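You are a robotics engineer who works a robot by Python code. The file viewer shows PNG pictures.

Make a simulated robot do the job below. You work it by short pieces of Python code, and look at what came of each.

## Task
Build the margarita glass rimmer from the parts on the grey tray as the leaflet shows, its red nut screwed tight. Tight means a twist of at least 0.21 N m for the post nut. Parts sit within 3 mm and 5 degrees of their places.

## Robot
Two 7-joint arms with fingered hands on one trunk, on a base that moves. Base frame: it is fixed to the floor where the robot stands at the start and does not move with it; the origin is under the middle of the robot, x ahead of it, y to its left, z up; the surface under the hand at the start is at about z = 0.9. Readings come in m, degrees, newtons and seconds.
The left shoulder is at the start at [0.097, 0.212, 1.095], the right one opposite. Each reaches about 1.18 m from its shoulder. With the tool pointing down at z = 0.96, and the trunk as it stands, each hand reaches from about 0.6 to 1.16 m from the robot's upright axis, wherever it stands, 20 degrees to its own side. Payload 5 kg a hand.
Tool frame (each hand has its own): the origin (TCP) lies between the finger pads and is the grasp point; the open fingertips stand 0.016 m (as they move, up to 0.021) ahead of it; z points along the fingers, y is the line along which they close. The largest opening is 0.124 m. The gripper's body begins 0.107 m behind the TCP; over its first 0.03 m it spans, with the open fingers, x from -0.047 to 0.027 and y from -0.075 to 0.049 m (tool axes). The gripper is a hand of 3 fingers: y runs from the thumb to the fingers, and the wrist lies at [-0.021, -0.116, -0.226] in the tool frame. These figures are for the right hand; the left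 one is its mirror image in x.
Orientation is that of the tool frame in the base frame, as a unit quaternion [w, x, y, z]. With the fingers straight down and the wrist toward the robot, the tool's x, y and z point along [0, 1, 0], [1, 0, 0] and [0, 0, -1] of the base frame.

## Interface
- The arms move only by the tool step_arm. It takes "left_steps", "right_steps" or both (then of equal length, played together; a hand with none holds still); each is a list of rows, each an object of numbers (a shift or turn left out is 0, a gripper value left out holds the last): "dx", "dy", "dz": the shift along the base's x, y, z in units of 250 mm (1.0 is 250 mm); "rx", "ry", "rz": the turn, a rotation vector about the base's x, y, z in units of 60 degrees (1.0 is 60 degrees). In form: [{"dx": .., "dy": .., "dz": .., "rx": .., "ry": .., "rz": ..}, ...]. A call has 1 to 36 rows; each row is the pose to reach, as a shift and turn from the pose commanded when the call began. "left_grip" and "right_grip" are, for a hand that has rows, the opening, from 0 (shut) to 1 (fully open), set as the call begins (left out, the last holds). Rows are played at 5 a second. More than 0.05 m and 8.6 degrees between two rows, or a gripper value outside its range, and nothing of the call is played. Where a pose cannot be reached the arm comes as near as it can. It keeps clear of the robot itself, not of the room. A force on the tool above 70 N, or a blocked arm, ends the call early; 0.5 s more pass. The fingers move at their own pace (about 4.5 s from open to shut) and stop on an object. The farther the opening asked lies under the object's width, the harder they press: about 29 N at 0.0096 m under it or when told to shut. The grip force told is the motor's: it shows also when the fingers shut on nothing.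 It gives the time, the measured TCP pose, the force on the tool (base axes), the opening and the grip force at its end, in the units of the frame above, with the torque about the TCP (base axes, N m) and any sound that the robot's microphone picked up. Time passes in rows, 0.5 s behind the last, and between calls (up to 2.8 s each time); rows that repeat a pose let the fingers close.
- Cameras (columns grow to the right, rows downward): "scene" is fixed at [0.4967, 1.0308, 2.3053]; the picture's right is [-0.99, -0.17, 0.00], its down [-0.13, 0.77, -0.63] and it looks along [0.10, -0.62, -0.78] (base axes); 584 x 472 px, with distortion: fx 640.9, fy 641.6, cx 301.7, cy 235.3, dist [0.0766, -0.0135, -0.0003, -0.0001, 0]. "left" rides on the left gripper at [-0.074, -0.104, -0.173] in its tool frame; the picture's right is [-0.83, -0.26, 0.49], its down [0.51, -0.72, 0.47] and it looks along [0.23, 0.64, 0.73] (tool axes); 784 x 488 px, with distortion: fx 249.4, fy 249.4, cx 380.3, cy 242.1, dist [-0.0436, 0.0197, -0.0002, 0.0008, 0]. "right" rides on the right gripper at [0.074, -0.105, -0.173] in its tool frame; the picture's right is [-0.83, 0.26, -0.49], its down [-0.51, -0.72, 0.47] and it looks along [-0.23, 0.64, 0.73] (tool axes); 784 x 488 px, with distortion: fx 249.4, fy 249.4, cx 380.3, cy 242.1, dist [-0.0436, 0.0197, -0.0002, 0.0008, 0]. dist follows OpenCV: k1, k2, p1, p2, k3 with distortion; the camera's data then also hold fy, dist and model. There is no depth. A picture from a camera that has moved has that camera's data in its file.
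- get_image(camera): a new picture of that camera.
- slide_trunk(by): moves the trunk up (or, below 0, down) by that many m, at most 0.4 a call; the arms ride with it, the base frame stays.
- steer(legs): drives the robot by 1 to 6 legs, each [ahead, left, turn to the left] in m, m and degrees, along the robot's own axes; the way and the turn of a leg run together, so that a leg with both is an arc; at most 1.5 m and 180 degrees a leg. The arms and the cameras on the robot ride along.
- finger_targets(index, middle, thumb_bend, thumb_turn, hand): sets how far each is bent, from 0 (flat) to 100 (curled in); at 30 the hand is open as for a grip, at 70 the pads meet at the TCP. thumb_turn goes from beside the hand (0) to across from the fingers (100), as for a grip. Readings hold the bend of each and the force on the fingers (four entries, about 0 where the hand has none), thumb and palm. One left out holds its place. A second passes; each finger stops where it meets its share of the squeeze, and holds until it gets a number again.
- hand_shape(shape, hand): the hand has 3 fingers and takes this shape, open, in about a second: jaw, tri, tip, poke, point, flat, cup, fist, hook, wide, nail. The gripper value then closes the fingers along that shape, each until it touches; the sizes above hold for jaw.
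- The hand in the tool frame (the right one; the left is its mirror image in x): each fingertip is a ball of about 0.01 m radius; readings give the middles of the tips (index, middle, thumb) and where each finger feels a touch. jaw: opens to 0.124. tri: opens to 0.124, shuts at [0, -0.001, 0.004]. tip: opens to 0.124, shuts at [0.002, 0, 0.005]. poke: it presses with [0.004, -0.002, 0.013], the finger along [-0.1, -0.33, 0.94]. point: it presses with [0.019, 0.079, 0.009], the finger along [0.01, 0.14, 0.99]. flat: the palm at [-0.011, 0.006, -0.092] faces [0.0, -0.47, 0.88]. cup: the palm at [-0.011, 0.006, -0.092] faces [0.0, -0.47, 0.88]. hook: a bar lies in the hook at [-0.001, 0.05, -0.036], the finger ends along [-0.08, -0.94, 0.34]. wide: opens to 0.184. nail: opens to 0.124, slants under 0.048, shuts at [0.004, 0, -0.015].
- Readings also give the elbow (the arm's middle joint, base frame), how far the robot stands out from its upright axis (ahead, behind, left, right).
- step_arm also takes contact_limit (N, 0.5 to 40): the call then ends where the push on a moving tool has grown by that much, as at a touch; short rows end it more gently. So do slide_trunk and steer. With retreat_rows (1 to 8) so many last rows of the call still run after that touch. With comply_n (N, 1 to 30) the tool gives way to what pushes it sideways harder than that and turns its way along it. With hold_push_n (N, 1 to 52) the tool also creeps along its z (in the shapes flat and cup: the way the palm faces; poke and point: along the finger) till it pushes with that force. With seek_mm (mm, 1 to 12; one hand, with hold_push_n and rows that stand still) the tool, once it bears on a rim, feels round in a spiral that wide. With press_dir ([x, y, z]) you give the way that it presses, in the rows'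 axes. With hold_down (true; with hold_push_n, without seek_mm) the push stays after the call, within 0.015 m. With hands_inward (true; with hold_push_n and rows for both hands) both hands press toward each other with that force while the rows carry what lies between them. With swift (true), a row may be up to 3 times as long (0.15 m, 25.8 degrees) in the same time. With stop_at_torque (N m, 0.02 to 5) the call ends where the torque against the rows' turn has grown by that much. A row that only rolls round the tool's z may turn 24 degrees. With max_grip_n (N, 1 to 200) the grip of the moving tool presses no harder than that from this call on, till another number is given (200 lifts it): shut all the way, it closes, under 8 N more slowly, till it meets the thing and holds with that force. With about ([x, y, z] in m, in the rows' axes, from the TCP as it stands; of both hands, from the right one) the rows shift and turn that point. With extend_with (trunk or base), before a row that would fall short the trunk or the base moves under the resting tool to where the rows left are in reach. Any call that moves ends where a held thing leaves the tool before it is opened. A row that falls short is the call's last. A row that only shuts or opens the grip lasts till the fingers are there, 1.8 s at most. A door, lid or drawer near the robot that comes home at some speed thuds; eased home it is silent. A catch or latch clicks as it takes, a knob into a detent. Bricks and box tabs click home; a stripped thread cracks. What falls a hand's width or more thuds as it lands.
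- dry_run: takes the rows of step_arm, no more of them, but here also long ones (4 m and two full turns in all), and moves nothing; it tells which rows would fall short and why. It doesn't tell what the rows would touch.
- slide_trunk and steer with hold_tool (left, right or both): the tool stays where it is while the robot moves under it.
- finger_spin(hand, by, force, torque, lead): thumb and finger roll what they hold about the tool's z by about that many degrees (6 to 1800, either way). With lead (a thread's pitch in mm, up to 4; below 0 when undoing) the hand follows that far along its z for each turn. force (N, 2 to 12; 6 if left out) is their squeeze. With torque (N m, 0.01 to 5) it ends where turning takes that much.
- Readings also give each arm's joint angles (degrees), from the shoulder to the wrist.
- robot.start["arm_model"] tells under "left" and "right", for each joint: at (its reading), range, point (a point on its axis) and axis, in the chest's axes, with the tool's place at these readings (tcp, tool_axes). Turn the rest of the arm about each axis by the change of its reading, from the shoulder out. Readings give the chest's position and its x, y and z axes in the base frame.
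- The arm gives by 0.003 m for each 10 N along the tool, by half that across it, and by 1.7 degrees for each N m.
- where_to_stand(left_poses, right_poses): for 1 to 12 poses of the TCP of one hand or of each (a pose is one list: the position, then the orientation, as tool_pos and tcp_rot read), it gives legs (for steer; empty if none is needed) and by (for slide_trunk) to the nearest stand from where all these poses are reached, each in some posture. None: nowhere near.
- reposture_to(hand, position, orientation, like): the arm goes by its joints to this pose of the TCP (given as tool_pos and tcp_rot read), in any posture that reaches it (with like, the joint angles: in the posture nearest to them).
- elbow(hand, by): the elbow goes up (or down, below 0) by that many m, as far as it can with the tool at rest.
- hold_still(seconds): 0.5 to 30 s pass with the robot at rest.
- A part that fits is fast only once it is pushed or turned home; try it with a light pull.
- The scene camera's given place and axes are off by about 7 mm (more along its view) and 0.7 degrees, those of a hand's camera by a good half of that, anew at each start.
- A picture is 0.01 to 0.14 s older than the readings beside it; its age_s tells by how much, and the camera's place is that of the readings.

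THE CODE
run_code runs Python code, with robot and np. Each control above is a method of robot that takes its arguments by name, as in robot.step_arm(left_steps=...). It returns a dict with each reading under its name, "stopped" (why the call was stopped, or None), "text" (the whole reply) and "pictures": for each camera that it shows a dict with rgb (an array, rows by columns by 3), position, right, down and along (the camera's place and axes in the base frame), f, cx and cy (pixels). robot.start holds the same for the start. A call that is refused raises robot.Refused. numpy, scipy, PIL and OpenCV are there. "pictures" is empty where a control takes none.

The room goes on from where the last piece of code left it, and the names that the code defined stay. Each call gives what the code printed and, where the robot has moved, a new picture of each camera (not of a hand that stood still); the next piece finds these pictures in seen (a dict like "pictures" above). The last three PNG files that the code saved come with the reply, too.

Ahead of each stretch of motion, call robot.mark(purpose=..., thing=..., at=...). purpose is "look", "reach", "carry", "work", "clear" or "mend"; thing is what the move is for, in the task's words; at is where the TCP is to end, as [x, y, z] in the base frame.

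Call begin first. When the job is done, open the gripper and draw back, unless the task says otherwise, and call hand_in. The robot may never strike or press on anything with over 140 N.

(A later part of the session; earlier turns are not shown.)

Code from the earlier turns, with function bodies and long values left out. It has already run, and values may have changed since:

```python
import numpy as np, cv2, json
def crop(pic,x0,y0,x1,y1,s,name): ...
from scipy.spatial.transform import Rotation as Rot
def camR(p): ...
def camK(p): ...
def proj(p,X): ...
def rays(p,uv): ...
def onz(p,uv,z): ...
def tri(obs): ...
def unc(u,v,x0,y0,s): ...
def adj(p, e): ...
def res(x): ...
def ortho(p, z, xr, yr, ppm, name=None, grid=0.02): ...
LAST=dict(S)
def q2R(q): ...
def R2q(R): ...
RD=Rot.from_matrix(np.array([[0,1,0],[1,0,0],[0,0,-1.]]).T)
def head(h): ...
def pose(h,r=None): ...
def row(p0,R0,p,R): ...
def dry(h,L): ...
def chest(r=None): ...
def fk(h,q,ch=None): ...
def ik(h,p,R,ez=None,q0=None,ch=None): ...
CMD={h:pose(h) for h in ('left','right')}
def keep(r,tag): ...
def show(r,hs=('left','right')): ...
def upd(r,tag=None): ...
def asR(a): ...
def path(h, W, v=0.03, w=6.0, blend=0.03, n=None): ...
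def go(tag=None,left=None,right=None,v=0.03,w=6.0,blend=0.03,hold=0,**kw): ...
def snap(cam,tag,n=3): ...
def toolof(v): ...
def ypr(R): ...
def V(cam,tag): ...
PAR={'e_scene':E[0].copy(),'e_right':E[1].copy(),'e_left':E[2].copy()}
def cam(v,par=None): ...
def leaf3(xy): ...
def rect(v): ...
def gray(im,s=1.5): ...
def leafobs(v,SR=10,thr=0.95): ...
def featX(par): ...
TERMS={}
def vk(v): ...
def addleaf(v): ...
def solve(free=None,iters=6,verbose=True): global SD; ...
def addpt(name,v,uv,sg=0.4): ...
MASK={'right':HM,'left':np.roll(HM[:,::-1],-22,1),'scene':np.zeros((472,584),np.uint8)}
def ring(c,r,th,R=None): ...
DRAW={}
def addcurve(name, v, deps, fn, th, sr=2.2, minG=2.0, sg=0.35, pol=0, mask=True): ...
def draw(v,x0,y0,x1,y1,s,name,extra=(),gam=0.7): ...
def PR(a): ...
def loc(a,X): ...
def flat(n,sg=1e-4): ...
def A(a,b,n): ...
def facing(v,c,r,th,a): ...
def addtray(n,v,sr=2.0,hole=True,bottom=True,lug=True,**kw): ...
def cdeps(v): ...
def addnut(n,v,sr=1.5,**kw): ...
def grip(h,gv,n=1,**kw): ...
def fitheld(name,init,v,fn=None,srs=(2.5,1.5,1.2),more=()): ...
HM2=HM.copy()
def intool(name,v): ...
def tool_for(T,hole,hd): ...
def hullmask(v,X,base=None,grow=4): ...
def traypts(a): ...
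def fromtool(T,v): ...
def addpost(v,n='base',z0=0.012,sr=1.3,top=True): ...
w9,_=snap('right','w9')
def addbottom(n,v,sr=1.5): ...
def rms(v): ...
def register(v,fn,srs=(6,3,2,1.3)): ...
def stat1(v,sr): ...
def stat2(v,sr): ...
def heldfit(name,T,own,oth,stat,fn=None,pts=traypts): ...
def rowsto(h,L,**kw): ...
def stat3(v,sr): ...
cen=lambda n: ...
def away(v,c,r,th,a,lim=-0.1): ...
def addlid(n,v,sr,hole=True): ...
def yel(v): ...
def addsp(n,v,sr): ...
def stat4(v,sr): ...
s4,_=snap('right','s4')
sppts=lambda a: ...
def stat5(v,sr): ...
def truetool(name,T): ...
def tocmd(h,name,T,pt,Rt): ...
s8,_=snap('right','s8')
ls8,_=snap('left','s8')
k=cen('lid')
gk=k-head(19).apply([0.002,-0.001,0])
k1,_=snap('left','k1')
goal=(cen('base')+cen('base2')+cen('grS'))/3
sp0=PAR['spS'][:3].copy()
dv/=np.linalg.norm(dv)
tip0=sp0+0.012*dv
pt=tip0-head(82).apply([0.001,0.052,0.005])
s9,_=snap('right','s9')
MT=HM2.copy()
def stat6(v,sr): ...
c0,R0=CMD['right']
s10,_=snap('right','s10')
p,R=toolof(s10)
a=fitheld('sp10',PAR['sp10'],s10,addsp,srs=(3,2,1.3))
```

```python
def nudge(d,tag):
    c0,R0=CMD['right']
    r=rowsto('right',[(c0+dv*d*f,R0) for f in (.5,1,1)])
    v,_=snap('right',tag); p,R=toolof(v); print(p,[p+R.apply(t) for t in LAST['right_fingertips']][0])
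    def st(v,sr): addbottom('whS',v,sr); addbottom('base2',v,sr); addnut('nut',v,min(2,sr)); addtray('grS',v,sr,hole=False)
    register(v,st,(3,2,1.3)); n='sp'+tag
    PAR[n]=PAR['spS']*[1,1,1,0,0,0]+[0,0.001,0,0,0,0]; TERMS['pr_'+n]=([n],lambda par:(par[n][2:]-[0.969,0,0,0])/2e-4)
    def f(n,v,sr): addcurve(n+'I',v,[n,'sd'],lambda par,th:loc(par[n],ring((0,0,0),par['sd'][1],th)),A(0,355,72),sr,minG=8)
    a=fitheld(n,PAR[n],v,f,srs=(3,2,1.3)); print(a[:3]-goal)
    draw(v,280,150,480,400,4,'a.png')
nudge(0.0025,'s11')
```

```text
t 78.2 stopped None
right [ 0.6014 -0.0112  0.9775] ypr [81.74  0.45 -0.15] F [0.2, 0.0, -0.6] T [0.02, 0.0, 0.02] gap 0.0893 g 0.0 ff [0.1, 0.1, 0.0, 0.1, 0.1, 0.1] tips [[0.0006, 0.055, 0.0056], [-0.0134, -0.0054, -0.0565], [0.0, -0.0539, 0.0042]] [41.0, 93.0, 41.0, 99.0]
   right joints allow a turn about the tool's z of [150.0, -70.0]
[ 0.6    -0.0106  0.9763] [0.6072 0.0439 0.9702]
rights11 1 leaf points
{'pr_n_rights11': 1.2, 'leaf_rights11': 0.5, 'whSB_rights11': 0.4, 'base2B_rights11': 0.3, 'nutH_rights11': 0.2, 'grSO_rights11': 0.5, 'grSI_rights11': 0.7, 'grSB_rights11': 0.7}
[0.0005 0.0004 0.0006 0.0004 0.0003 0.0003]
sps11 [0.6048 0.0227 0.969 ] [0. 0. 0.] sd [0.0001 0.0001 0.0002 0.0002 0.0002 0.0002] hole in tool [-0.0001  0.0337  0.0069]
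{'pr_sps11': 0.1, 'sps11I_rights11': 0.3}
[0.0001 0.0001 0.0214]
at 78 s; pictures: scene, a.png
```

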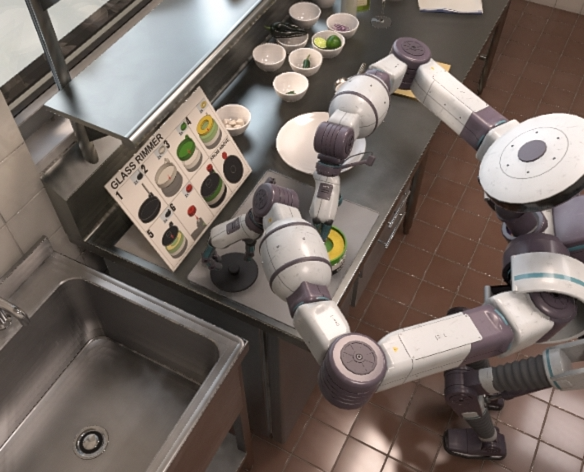

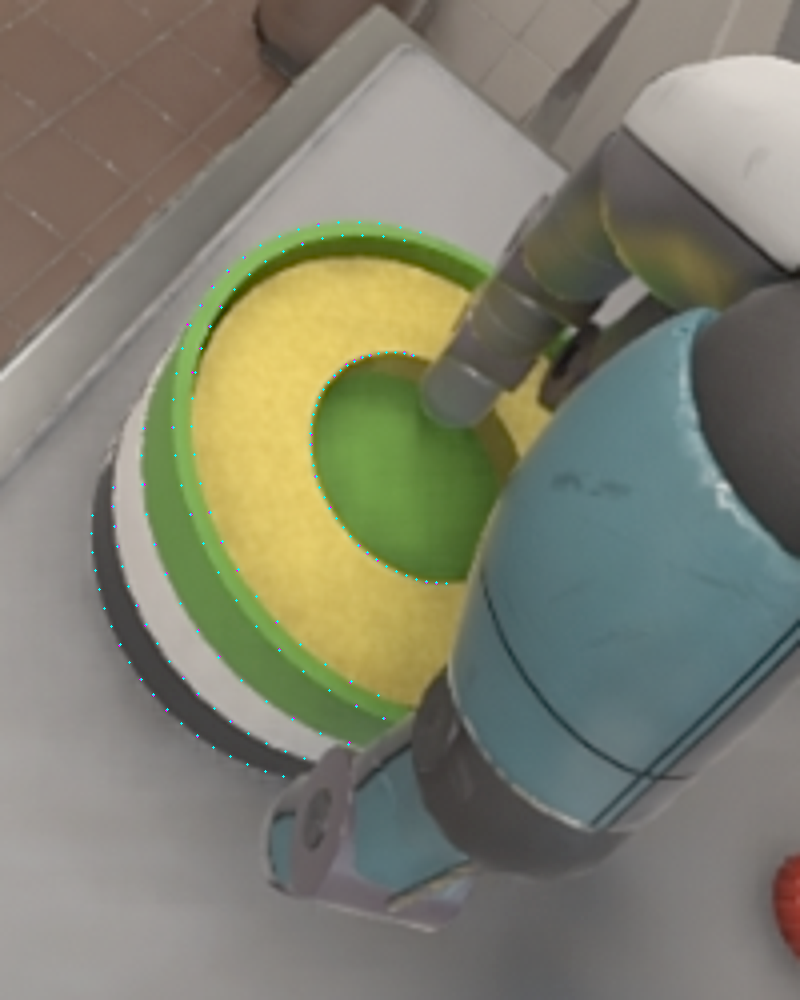

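```python
robot.mark(purpose='clear',thing='yellow sponge',at=[0.72,-0.19,1.0])
c0,R0=CMD['right']
r=go(right=[(c0+[0,-0.008,0.032],82),((0.72,-0.19,1.005),85)],v=0.03,blend=0.012)
MK=MASK['left'].copy(); cv2.fillPoly(MK,[np.array([(340,195),(372,225),(386,258),(378,273),(360,283),(340,283)],np.int32),np.array([(355,318),(398,319),(405,335),(400,362),(360,372)],np.int32)],1); MASK['left']=MK
register(k1,lambda v,sr:(addlid('lid',v,sr),addnut('nut',v,min(sr,2))),(3,2,1.3))
robot.mark(purpose='reach',thing='lid',at=[gk[0],gk[1],0.931])
gk[2]=0.931
r=go(left=[(gk,19)],v=0.012,hold=1)
k2,_=snap('left','k2'); print(toolof(k2)[0])
register(k2,lambda v,sr:addnut('nut',v,min(sr,2)),(2,1.3))
a=fitheld('li2',PAR['lid'],k2,addlid)
ok=np.linalg.norm(a[:3]-PAR['lid'][:3])<0.003 and np.sqrt(np.mean(TERMS['li2B_leftk2'][1](PAR)**2))<1.2
print(ok)
if ok:
    r=grip('left',0.0,max_grip_n=18)
    k3,_=snap('left','k3')
    draw(k3,320,170,520,410,4.5,'a.png',gam=.5)
```

```text
t 80.6 stopped None
right [ 0.721  -0.1904  1.0062] ypr [85.07  0.34 -0.13] F [1.0, 0.7, 0.6] T [0.02, 0.0, 0.02] gap 0.0893 g 0.1 ff [0.0, 0.1, 0.0, 0.0, 0.0, 0.0] tips [[0.0006, 0.055, 0.0056], [-0.0134, -0.0054, -0.0565], [0.0, -0.0539, 0.0042]] [41.0, 93.0, 41.0, 99.0]
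   right joints allow a turn about the tool's z of [210.0, -130.0]
leftk1 19 leaf points
{'pr_n_leftk1': 1.0, 'leaf_leftk1': 0.3, 'lidO_leftk1': 0.3, 'lidB_leftk1': 0.6, 'lidL_leftk1': 0.8, 'lidH_leftk1': 0.4, 'lidK_leftk1': 0.4, 'lidF_leftk1': 0.9, 'nutH_leftk1': 0.5}
[-0.0002 -0.0002  0.0006  0.0012 -0.0001 -0.0003]
t 82.2 stopped None
left [0.8306 0.1091 0.9314] ypr [18.96  0.03 -0.16] F [-0.2, -0.1, 0.0] T [-0.06, 0.0, -0.01] gap 0.0554 g 0.1 ff [0.0, 0.0, 0.1, 0.1, 0.1, 0.1] tips [[-0.0079, 0.0373, 0.0051], [0.0156, 0.0369, 0.0054], [-0.0001, -0.0393, 0.0036]] [53.0, 52.0, 52.0, 100.0]
   left joints allow a turn about the tool's z of [230.0, -110.0]
[0.8287 0.1084 0.9305]
leftk2 13 leaf points
{'pr_n_leftk2': 1.7, 'leaf_leftk2': 0.3, 'nutH_leftk2': 0.7}
[ 0.0001 -0.0008  0.0006  0.0029 -0.0006 -0.0023]
li2 [0.9013 0.0867 0.9225] [-17.51  -0.8   -0.11] sd [0.0002 0.0002 0.0002 0.0025 0.0079 0.0039] hole in tool [-0.044   0.0617  0.0081]
{'li2O_leftk2': 0.3, 'li2B_leftk2': 0.3, 'li2L_leftk2': 0.4, 'li2H_leftk2': 0.4, 'li2K_leftk2': 0.2, 'li2F_leftk2': 1.2}
True
t 84.4 stopped None
left [0.8302 0.1088 0.9314] ypr [18.96  0.03 -0.16] F [0.4, 0.1, -0.1] T [0.01, -0.01, 0.08] gap 0.0216 g 12.7 ff [6.7, 5.0, 0.0, 0.0, 11.6, 0.0] tips [[-0.0094, 0.0198, 0.0047], [0.0153, 0.0173, 0.0048], [-0.0015, -0.0241, 0.0041]] [64.0, 65.0, 62.0, 100.0]
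   left_mean force [-0.16, -0.01, 0.1]
   left_touch [[-0.0057, 0.0125, 0.0042], [0.009, 0.0129, 0.0037], [-0.0004, -0.0155, 0.0025]]
   right_mean force [-0.05, 0.16, 0.14]
   left joints allow a turn about the tool's z of [230.0, -110.0]
at 84 s; pictures: scene, right, left, a.png
```

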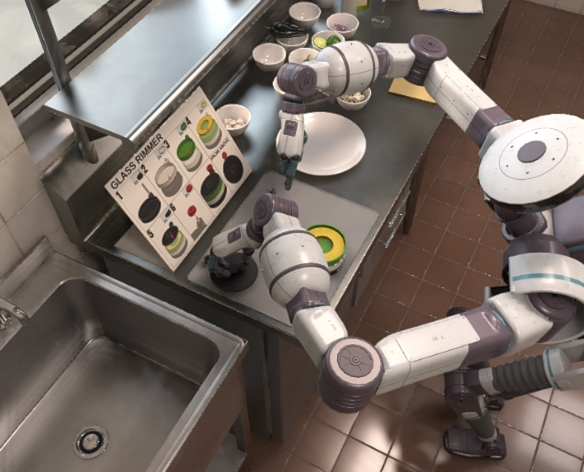

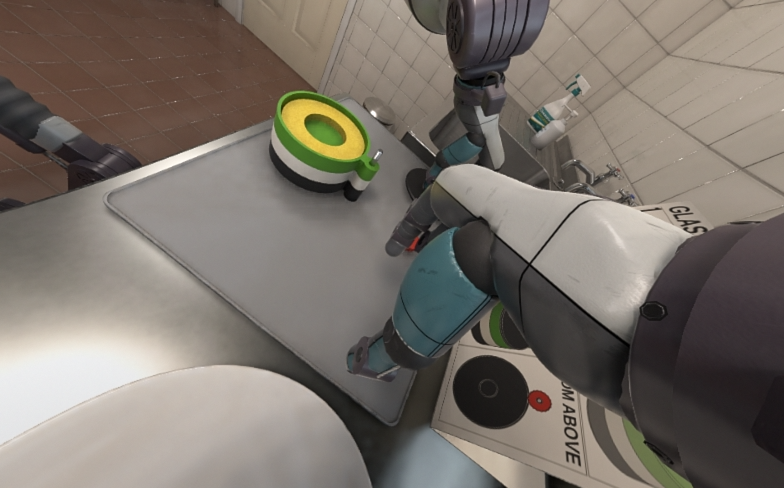

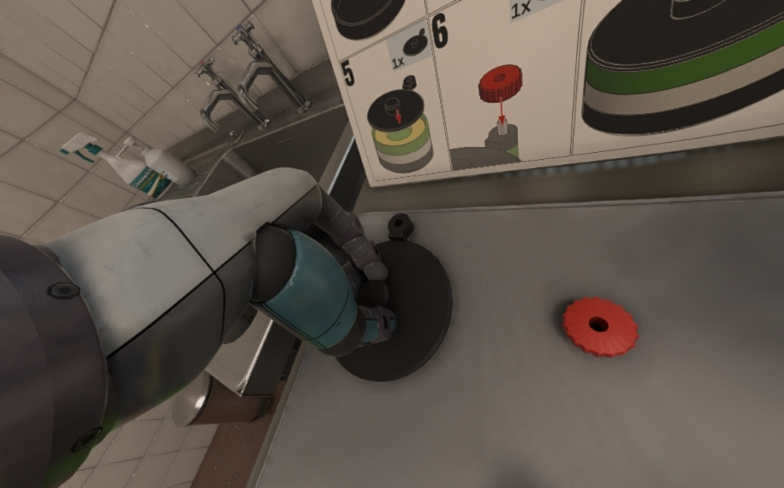

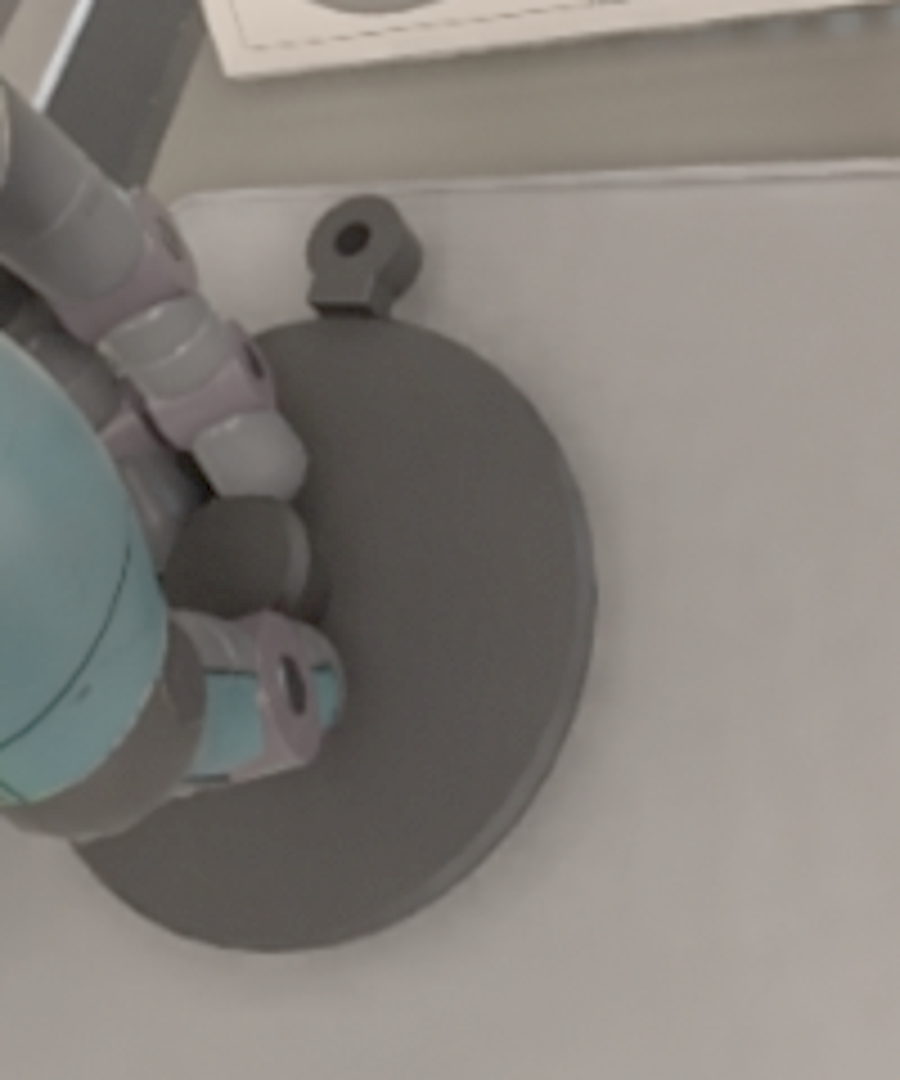

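```python
MK=MASK['left'].copy(); cv2.fillPoly(MK,[np.array([(340,200),(366,215),(392,265),(392,285),(340,300)],np.int32),np.array([(350,302),(395,302),(400,330),(360,350)],np.int32)],1)
cv2.fillPoly(MK,[np.array([(335,362),(362,354),(395,347),(402,325),(460,325),(460,488),(335,488)],np.int32)],0); MASK['left']=MK
register(k3,lambda v,sr:addnut('nut',v,min(sr,2)),(2,1.3))
a=fitheld('li3',PAR['lid'],k3,addlid); T=intool('li3',k3)
pt,Rt=tool_for(T,PAR['p_post']+[0,0,0.028],PAR['base'][3]); print(pt,ypr(Rt))
hd=ypr(Rt)[0]; st=pt+head(hd).apply([0.026,0.022,0])
robot.mark(purpose='carry',thing='lid',at=(pt-[0,0,0.04]).tolist())
r=go(left=[(np.r_[gk[:2]+[-0.015,0],st[2]],19),(st,hd)],v=0.028,blend=0.06,hold=1)
k4,_=snap('left','k4'); rk4,_=snap('right','k4')
lidpts=lambda a: loc(a,np.vstack([ring((-.078,0,z),.064,A(0,360,40)) for z in (-.008,-.017)]))
def stat7(v,sr):
    addtray('grS',v,sr,hole=False); addbottom('whS',v,sr); addbottom('base2',v,sr)
    if v['cam']=='left': addnut('nut',v,min(2,sr))
a=heldfit('li4',T,k4,rk4,stat7,addlid,lidpts)
draw(k4,320,170,520,410,4.5,'a.png',gam=.5,extra=[ring(PAR['p_post'],.0035,A(0,360,12))]); draw(rk4,250,30,430,210,5,'b.png',gam=.6,extra=[ring(PAR['p_post'],.0035,A(0,360,12))])
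```

```text
leftk3 13 leaf points
{'pr_n_leftk3': 1.6, 'leaf_leftk3': 0.3, 'nutH_leftk3': 0.5}
[ 0.0001 -0.0008  0.0005  0.0026 -0.0003 -0.0022]
li3 [0.9022 0.0873 0.9226] [-17.02  -0.18   0.21] sd [0.0001 0.0001 0.0002 0.0027 0.0075 0.0042] hole in tool [-0.0436  0.0631  0.0079]
{'li3O_leftk3': 0.3, 'li3B_leftk3': 0.4, 'li3L_leftk3': 0.7, 'li3H_leftk3': 0.3, 'li3K_leftk3': 0.6}
[0.6069 0.0204 1.0368] [18.46 -0.31 -0.21]
t 87.5 stopped None
left [0.6211 0.0513 1.0377] ypr [18.39  0.2   0.28] F [-0.8, 0.5, -1.3] T [0.02, 0.03, -0.02] gap 0.0217 g 18.2 ff [10.2, 6.2, 0.1, 0.0, 16.8, 0.0] tips [[-0.0081, 0.0184, 0.0044], [0.0163, 0.0185, 0.0046], [-0.0013, -0.0236, 0.0031]] [64.0, 65.0, 62.0, 100.0]
   left_touch [[-0.0061, 0.0122, 0.0035], [0.0106, 0.0127, 0.0041], [-0.0005, -0.0162, 0.0031]]
   left joints allow a turn about the tool's z of [260.0, -80.0]
leftk4 29 leaf points
{'pr_n_leftk4': 1.2, 'leaf_leftk4': 0.3, 'grSO_leftk4': 0.6, 'grSI_leftk4': 0.4, 'grSL_leftk4': 0.7, 'nutH_leftk4': 0.5}
[-0.0001  0.0006  0.0005 -0.0014 -0.0004  0.0011]
rightk4 4 leaf points
{'pr_n_rightk4': 1.4, 'leaf_rightk4': 0.4, 'grSO_rightk4': 0.4, 'grSI_rightk4': 0.6, 'grSL_rightk4': 1.0, 'grSB_rightk4': 0.5, 'whSB_rightk4': 0.4, 'base2B_rightk4': 0.4}
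[ 0.0007  0.0001 -0.0005  0.0011  0.002  -0.0017]
li4 [0.6932 0.0306 1.0296] [-17.12  -0.87   0.58] sd [0.0001 0.0001 0.0002 0.003  0.0075 0.0044] hole in tool [-0.0415  0.0619  0.0087]
{'li4O_leftk4': 0.3, 'li4B_leftk4': 0.5, 'li4L_leftk4': 0.4, 'li4H_leftk4': 0.3, 'li4K_leftk4': 0.3, 'li4F_leftk4': 1.6}
li4 [0.6932 0.0306 1.0293] [-17.31  -0.44   0.25] sd [0.0001 0.0001 0.0001 0.0019 0.0023 0.0015] hole in tool [-0.0415  0.0619  0.0089]
{'li4O_leftk4': 0.7, 'li4B_leftk4': 0.5, 'li4L_leftk4': 0.4, 'li4H_leftk4': 0.7, 'li4K_leftk4': 0.3, 'li4F_leftk4': 1.8, 'li4O_rightk4': 1.1, 'li4B_rightk4': 0.9, 'li4L_rightk4': 1.1, 'li4H_rightk4': 0.5, 'li4K_rightk4': 0.7, 'li4F_rightk4': 1.5}
[ 0.6931  0.0305  1.0282 -0.3019 -0.0076  0.0051] [ 0.679  -0.0008  0.9319 -0.3094 -0.      0.    ] [ 0.679  -0.0008  0.9998]
at 87 s; pictures: scene, left, a.png, b.png
```

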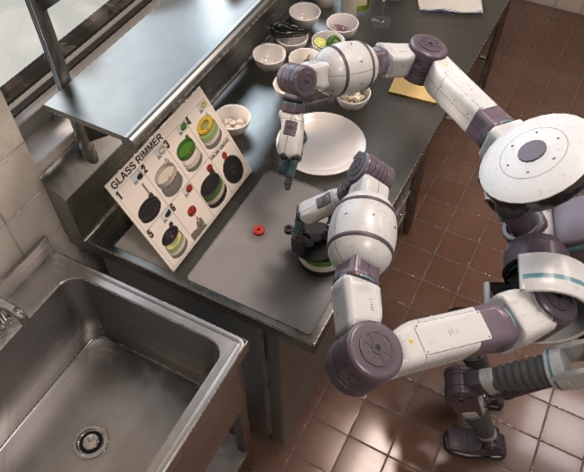

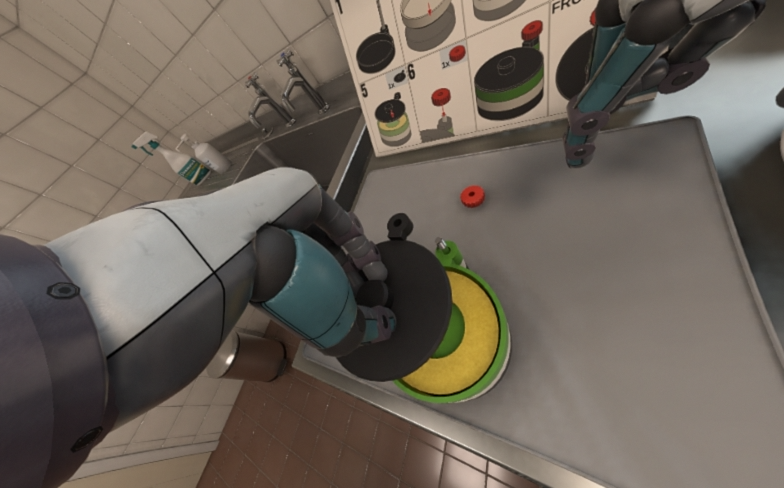

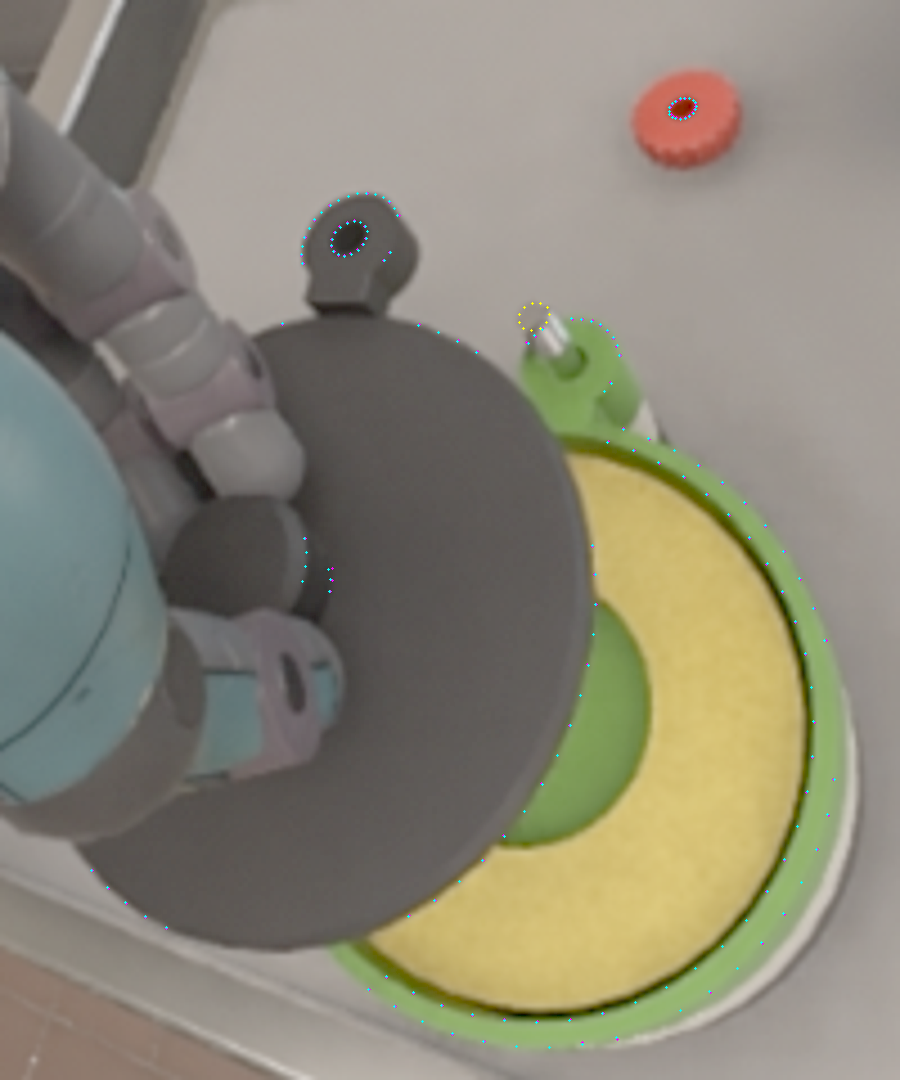

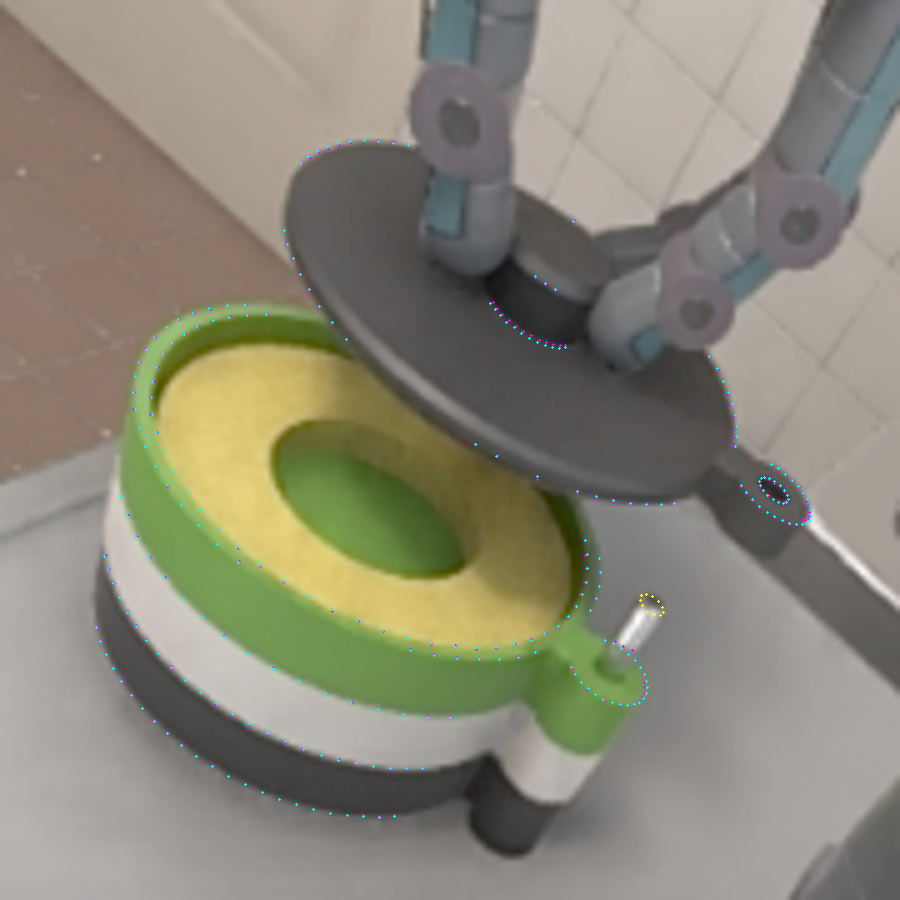

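```python
T=intool('li4',k4)
pt,Rt=tool_for(T,PAR['p_post']+[0,0,0.018],PAR['base'][3]); pc,Rc=tocmd('left','li4',T,pt,Rt); print(pt,pc,ypr(Rt),ypr(Rc))
r=go(left=[((pc+pt)/2,Rt)],v=0.012,w=2,hold=1)
k5,_=snap('left','k5'); rk5,_=snap('right','k5')
a=heldfit('li5',T,k5,rk5,stat7,addlid,lidpts); bot=loc(a,[0,0,-0.012]); print(bot,PAR['p_post']-bot,cen('li5')-cen('base'))
draw(k5,320,170,520,410,4.5,'a.png',gam=.5,extra=[ring(PAR['p_post'],.0035,A(0,360,12))]); draw(rk5,250,30,430,210,5,'b.png',gam=.6,extra=[ring(PAR['p_post'],.0035,A(0,360,12)),ring(bot,.012,A(0,360,30))])
```

```text
[0.6065 0.02   1.0271] [0.6055 0.0209 1.0262] [18.2  -0.29  0.47] [18.27 -0.41  0.32]
t 88.8 stopped None
left [0.6062 0.0195 1.0277] ypr [18.48 -0.42  0.59] F [0.1, -0.3, -0.7] T [-0.01, -0.03, -0.03] gap 0.0219 g 18.0 ff [10.0, 7.8, 0.0, 0.0, 17.2, 0.0] tips [[-0.0081, 0.0184, 0.0044], [0.0163, 0.0185, 0.0046], [-0.0013, -0.0236, 0.0031]] [64.0, 65.0, 61.0, 100.0]
   left_touch [[-0.0056, 0.0131, 0.0038], [0.0115, 0.0127, 0.0042], [-0.0011, -0.0163, 0.0025]]
   left joints allow a turn about the tool's z of [270.0, -80.0]
leftk5 24 leaf points
{'pr_n_leftk5': 1.8, 'leaf_leftk5': 0.3, 'grSO_leftk5': 1.4, 'grSL_leftk5': 1.0, 'grSB_leftk5': 0.4, 'whSB_leftk5': 0.3, 'base2B_leftk5': 0.4, 'nutH_leftk5': 0.6}
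[ 0.0001 -0.0011  0.0004  0.0035 -0.0009  0.0008]
rightk5 4 leaf points
{'pr_n_rightk5': 1.1, 'leaf_rightk5': 0.2, 'grSO_rightk5': 0.9, 'grSI_rightk5': 0.5, 'grSL_rightk5': 1.0, 'grSB_rightk5': 0.5, 'whSB_rightk5': 0.5, 'base2B_rightk5': 0.3}
[ 0.0005 -0.0001 -0.0004  0.0001  0.0021 -0.0015]
li5 [ 0.6794 -0.0011  1.0182] [-17.22   0.12   0.06] sd [0.0002 0.0001 0.0002 0.0028 0.0076 0.0042] hole in tool [-0.0435  0.0638  0.0084]
{'li5O_leftk5': 0.6, 'li5B_leftk5': 0.5, 'li5L_leftk5': 0.9, 'li5H_leftk5': 0.3, 'li5K_leftk5': 0.6, 'li5F_leftk5': 1.4}
li5 [ 0.6792 -0.0012  1.0184] [-17.5    0.27  -0.32] sd [0.0001 0.0001 0.0001 0.0018 0.0022 0.0015] hole in tool [-0.0435  0.0636  0.0081]
{'li5O_leftk5': 0.7, 'li5B_leftk5': 0.3, 'li5L_leftk5': 0.5, 'li5H_leftk5': 0.3, 'li5K_leftk5': 0.7, 'li5F_leftk5': 1.7, 'li5O_rightk5': 1.0, 'li5B_rightk5': 0.9, 'li5L_rightk5': 0.7, 'li5H_rightk5': 0.2, 'li5K_rightk5': 0.3, 'li5F_rightk5': 1.5}
[ 0.6792 -0.0011  1.0184 -0.3053  0.0058 -0.0054] [ 0.679  -0.0008  0.9319 -0.3096 -0.      0.    ] [ 0.679  -0.0008  0.9998]
[ 0.6793 -0.0011  1.0064] [-0.0003  0.0003 -0.0066] [ 0.0002 -0.0004  0.0863]
at 89 s; pictures: scene, left, a.png, b.png
```

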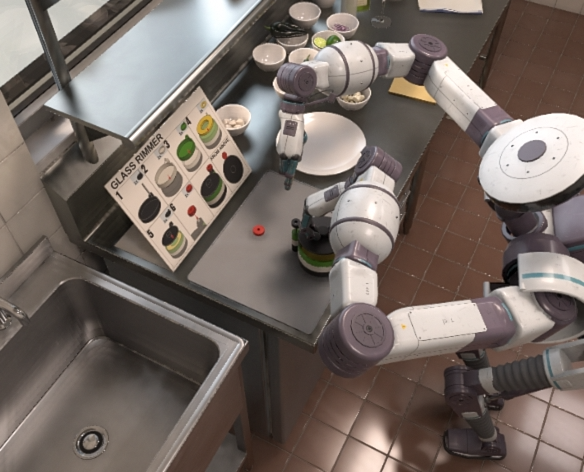

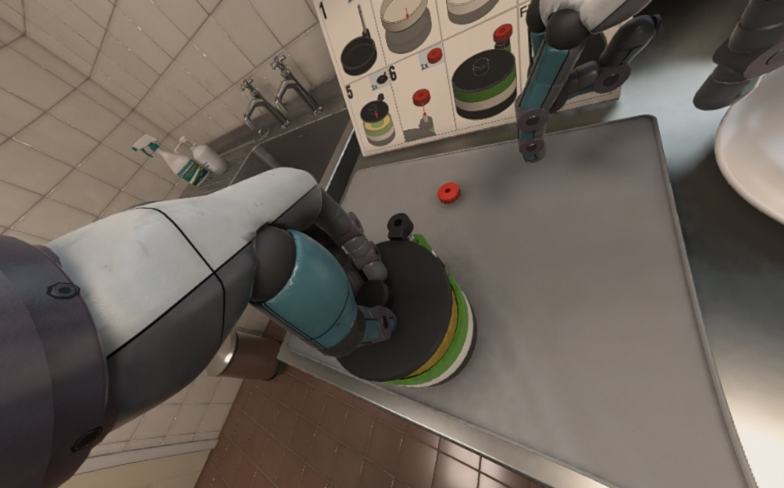

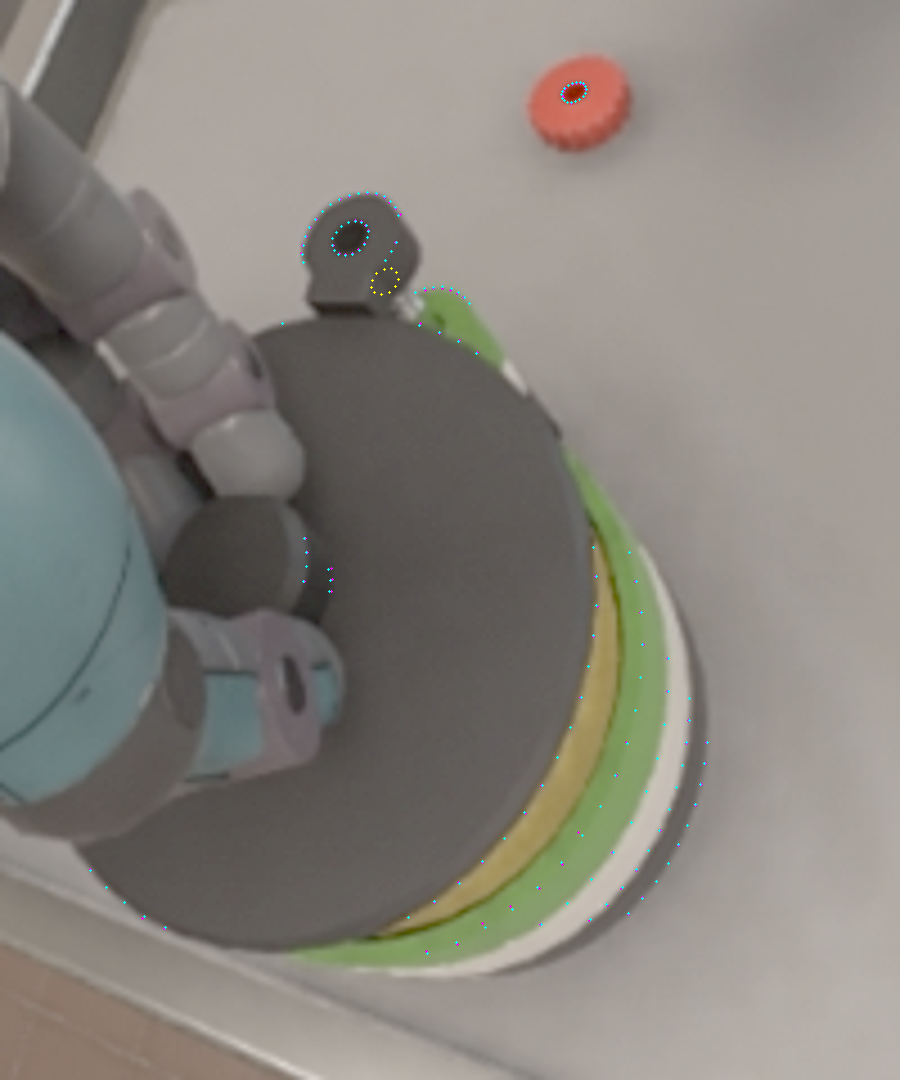

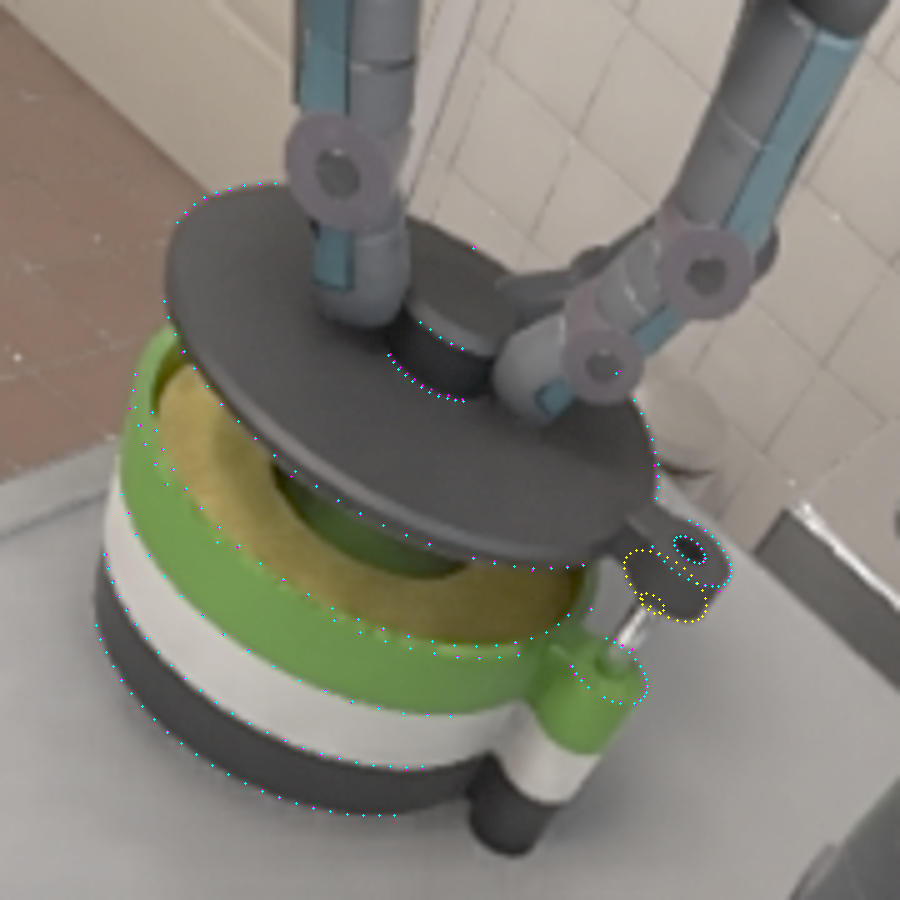

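```python
c0,R0=CMD['left']; d=np.r_[(PAR['p_post']-bot)[:2],0]; dz=bot[2]-PAR['grS'][2]; print(dz)
zs=[0.002,0.004,0.006,0.008,0.011,0.015,0.019,0.023,0.026,0.0285,dz,dz]
r=rowsto('left',[(c0+d-[0,0,z],R0) for z in zs],contact_limit=3)
k6,_=snap('left','k6'); rk6,_=snap('right','k6'); print(toolof(k6)[0])
T=intool('li5',k5)
def stat8(v,sr):
    addbottom('grS',v,sr); addbottom('whS',v,sr); addbottom('base2',v,sr)
    if v['cam']=='left': addnut('nut',v,min(2,sr))
a=heldfit('li6',T,k6,rk6,stat8,lambda n,v,sr:addlid(n,v,sr,False),lidpts); print(a[:3]-PAR['grS'][:3],cen('li6')-cen('base'))
draw(k6,320,170,520,410,4.5,'a.png',gam=.5); draw(rk6,250,30,430,210,5,'b.png',gam=.6)
```

```text
0.03053514563631876
t 91.8 stopped stopped in row 12 (left hand): the force on the tool changed by as much as was asked; the commanded pose now lies on the row's line, as far along as the tool got
left [0.6058 0.0206 0.9975] ypr [18.39 -0.33  0.52] F [0.0, 0.3, -0.3] T [-0.04, 0.06, 0.0] gap 0.022 g 17.9 ff [10.3, 8.1, 0.0, 0.0, 19.1, 0.0] tips [[-0.0081, 0.0184, 0.0044], [0.0163, 0.0185, 0.0046], [-0.0013, -0.0236, 0.0031]] [64.0, 65.0, 61.0, 100.0]
   left_touch [[-0.0061, 0.013, 0.0041], [0.0113, 0.0123, 0.0044], [-0.0008, -0.0173, 0.0033]]
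   left joints allow a turn about the tool's z of [270.0, -80.0]
   stopped in row 12 (left hand) the force on the tool changed by as much as was asked; the commanded pose now lies on the row's line, as far along as the tool got
[0.6072 0.0198 0.9961]
leftk6 22 leaf points
{'pr_n_leftk6': 1.3, 'leaf_leftk6': 0.4, 'grSB_leftk6': 0.3, 'whSB_leftk6': 0.5, 'base2B_leftk6': 0.5, 'nutH_leftk6': 0.6}
[-0.0003  0.0006 -0.0007  0.0001 -0.0005  0.0008]
rightk6 4 leaf points
{'pr_n_rightk6': 1.1, 'leaf_rightk6': 0.3, 'grSB_rightk6': 0.4, 'whSB_rightk6': 0.6, 'base2B_rightk6': 0.3}
[ 0.0003 -0.0001 -0.0005  0.0003  0.0022 -0.0017]
li6 [ 0.6791 -0.0007  0.9872] [-17.06  -0.52   0.64] sd [0.0001 0.0002 0.0002 0.0033 0.0078 0.0045] hole in tool [-0.0423  0.0616  0.0089]
{'li6O_leftk6': 0.9, 'li6B_leftk6': 0.6, 'li6L_leftk6': 1.2, 'li6K_leftk6': 0.7}
li6 [ 0.6787 -0.001   0.9879] [-17.35  -0.38   0.12] sd [0.0001 0.0002 0.0001 0.0023 0.0025 0.002 ] hole in tool [-0.0424  0.0612  0.0082]
{'li6O_leftk6': 0.5, 'li6B_leftk6': 0.7, 'li6L_leftk6': 0.9, 'li6K_leftk6': 0.9, 'li6F_leftk6': 2.0, 'li6O_rightk6': 0.9, 'li6B_rightk6': 0.7, 'li6L_rightk6': 0.9, 'li6K_rightk6': 0.5, 'li6F_rightk6': 1.3}
[ 0.6786 -0.0008  0.9878 -0.302  -0.0043  0.0018] [ 0.679  -0.0008  0.9319 -0.3093 -0.      0.    ] [ 0.679  -0.0008  0.9998]
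[-0.0004  0.0006  0.012 ] [-0.0004 -0.0003  0.0561]
at 92 s; pictures: scene, left, a.png, b.png
```

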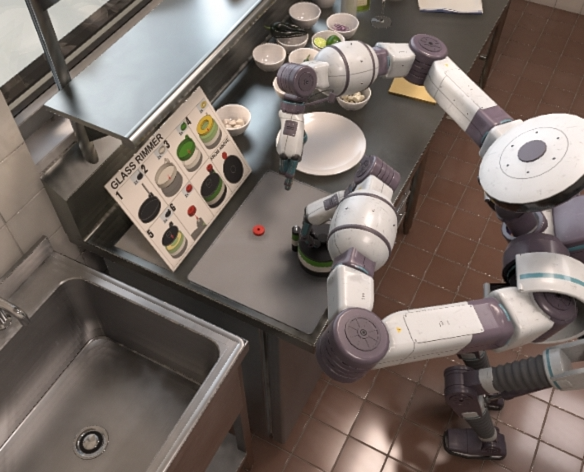

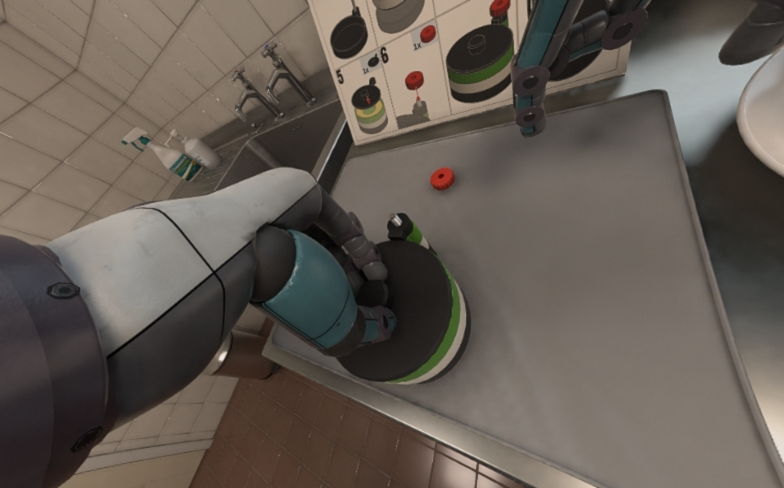

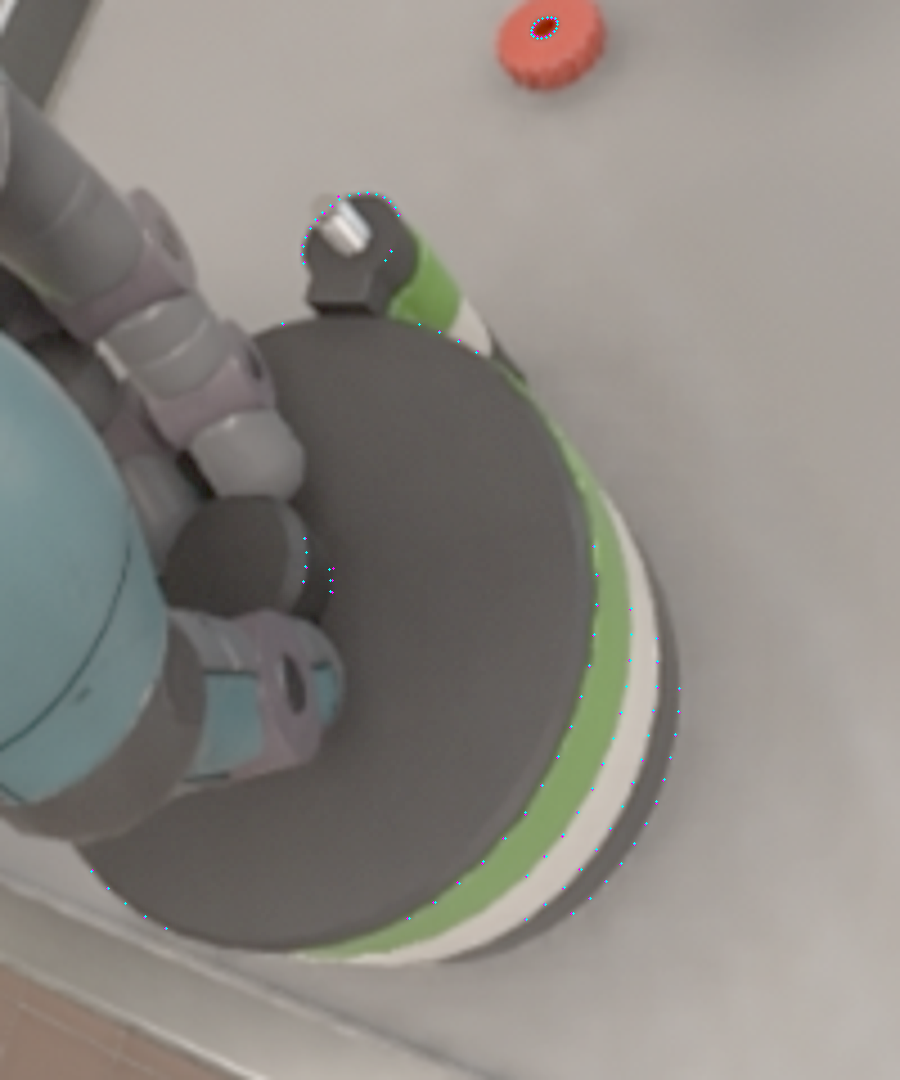

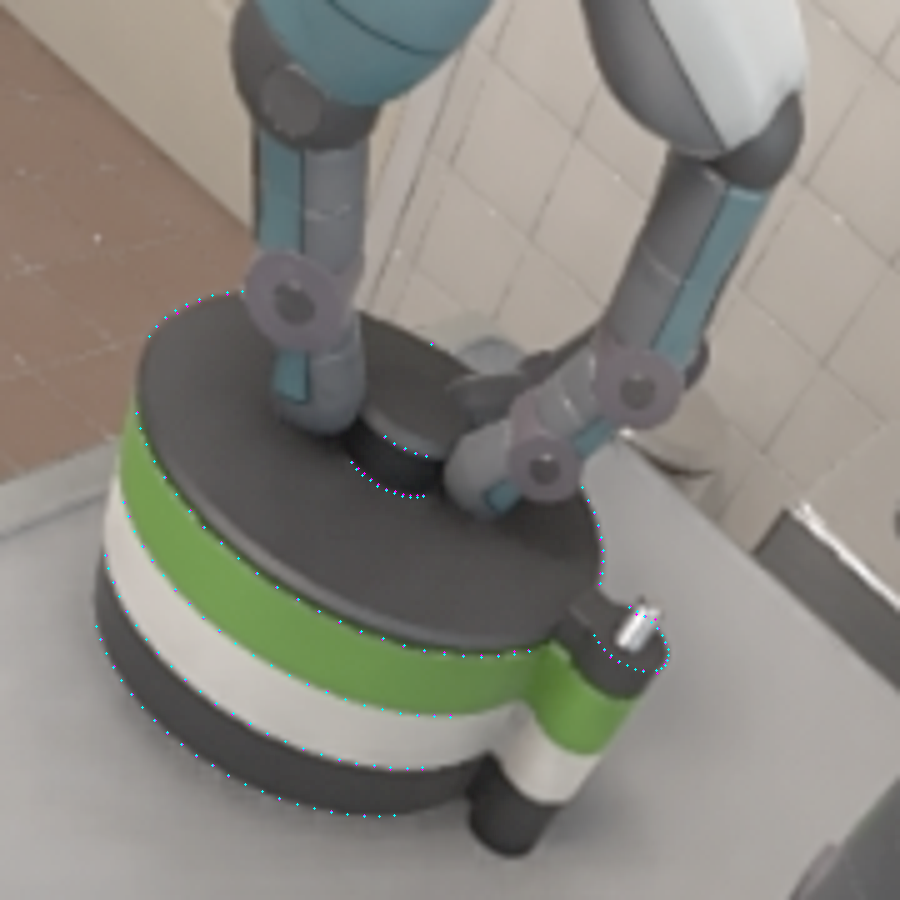

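```python
DR=DRAW; DRAW={}
draw(s4,300,100,430,200,8,'a.png',gam=.45)
draw(rk6,260,140,380,220,9,'b.png',gam=.45,extra=[ring(np.r_[PAR['base'][:2],0.910],.012,A(0,360,20))])
draw(w9,0,200,300,488,3.5,'c.png',gam=.5)
DRAW=DR
for h,p,a in [('left',(0.565,0.036,0.995),Rot.from_euler('ZY',[-5,-15],degrees=True)*RD),('right',(0.679,0,1.01),head(110)),('right',(0.679,0,1.01),head(50)),('right',(0.79,-0.036,0.92),head(95))]:
    q,e,c=ik(h,np.array(p),a); print(h,p,q.round(0),round(e,2),c[3].round(3),c[5].round(3))
print(LAST['left_elbow'],LAST['right_elbow'],LAST['left_joint angles'],PAR['nut'])
```

```text
left (0.565, 0.036, 0.995) [ 110.   35.  -58.  144.   45. -115.   78.] 9.02 [0.498 0.459 1.001] [0.407 0.067 1.188]
right (0.679, 0, 1.01) [131.  36. -80.  97. 123. -77. -49.] 0.0 [ 0.503 -0.464  1.139] [ 0.739 -0.101  1.236]
right (0.679, 0, 1.01) [135.  43. -83. 115.  86. -65.  26.] 0.0 [ 0.467 -0.51   1.158] [ 0.621 -0.102  1.236]
right (0.79, -0.036, 0.92) [126.  35. -84.  85. 117. -70. -49.] 0.0 [ 0.508 -0.459  1.1  ] [ 0.821 -0.149  1.146]
[0.495, 0.4426, 1.2223] [0.3992, -0.5822, 1.1339] [143.8, 33.4, -89.9, 128.9, 73.5, -103.1, 110.0] [ 0.7907 -0.0361  0.9199  0.016   0.0041]
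at 92 s; pictures: a.png, b.png, c.png
```

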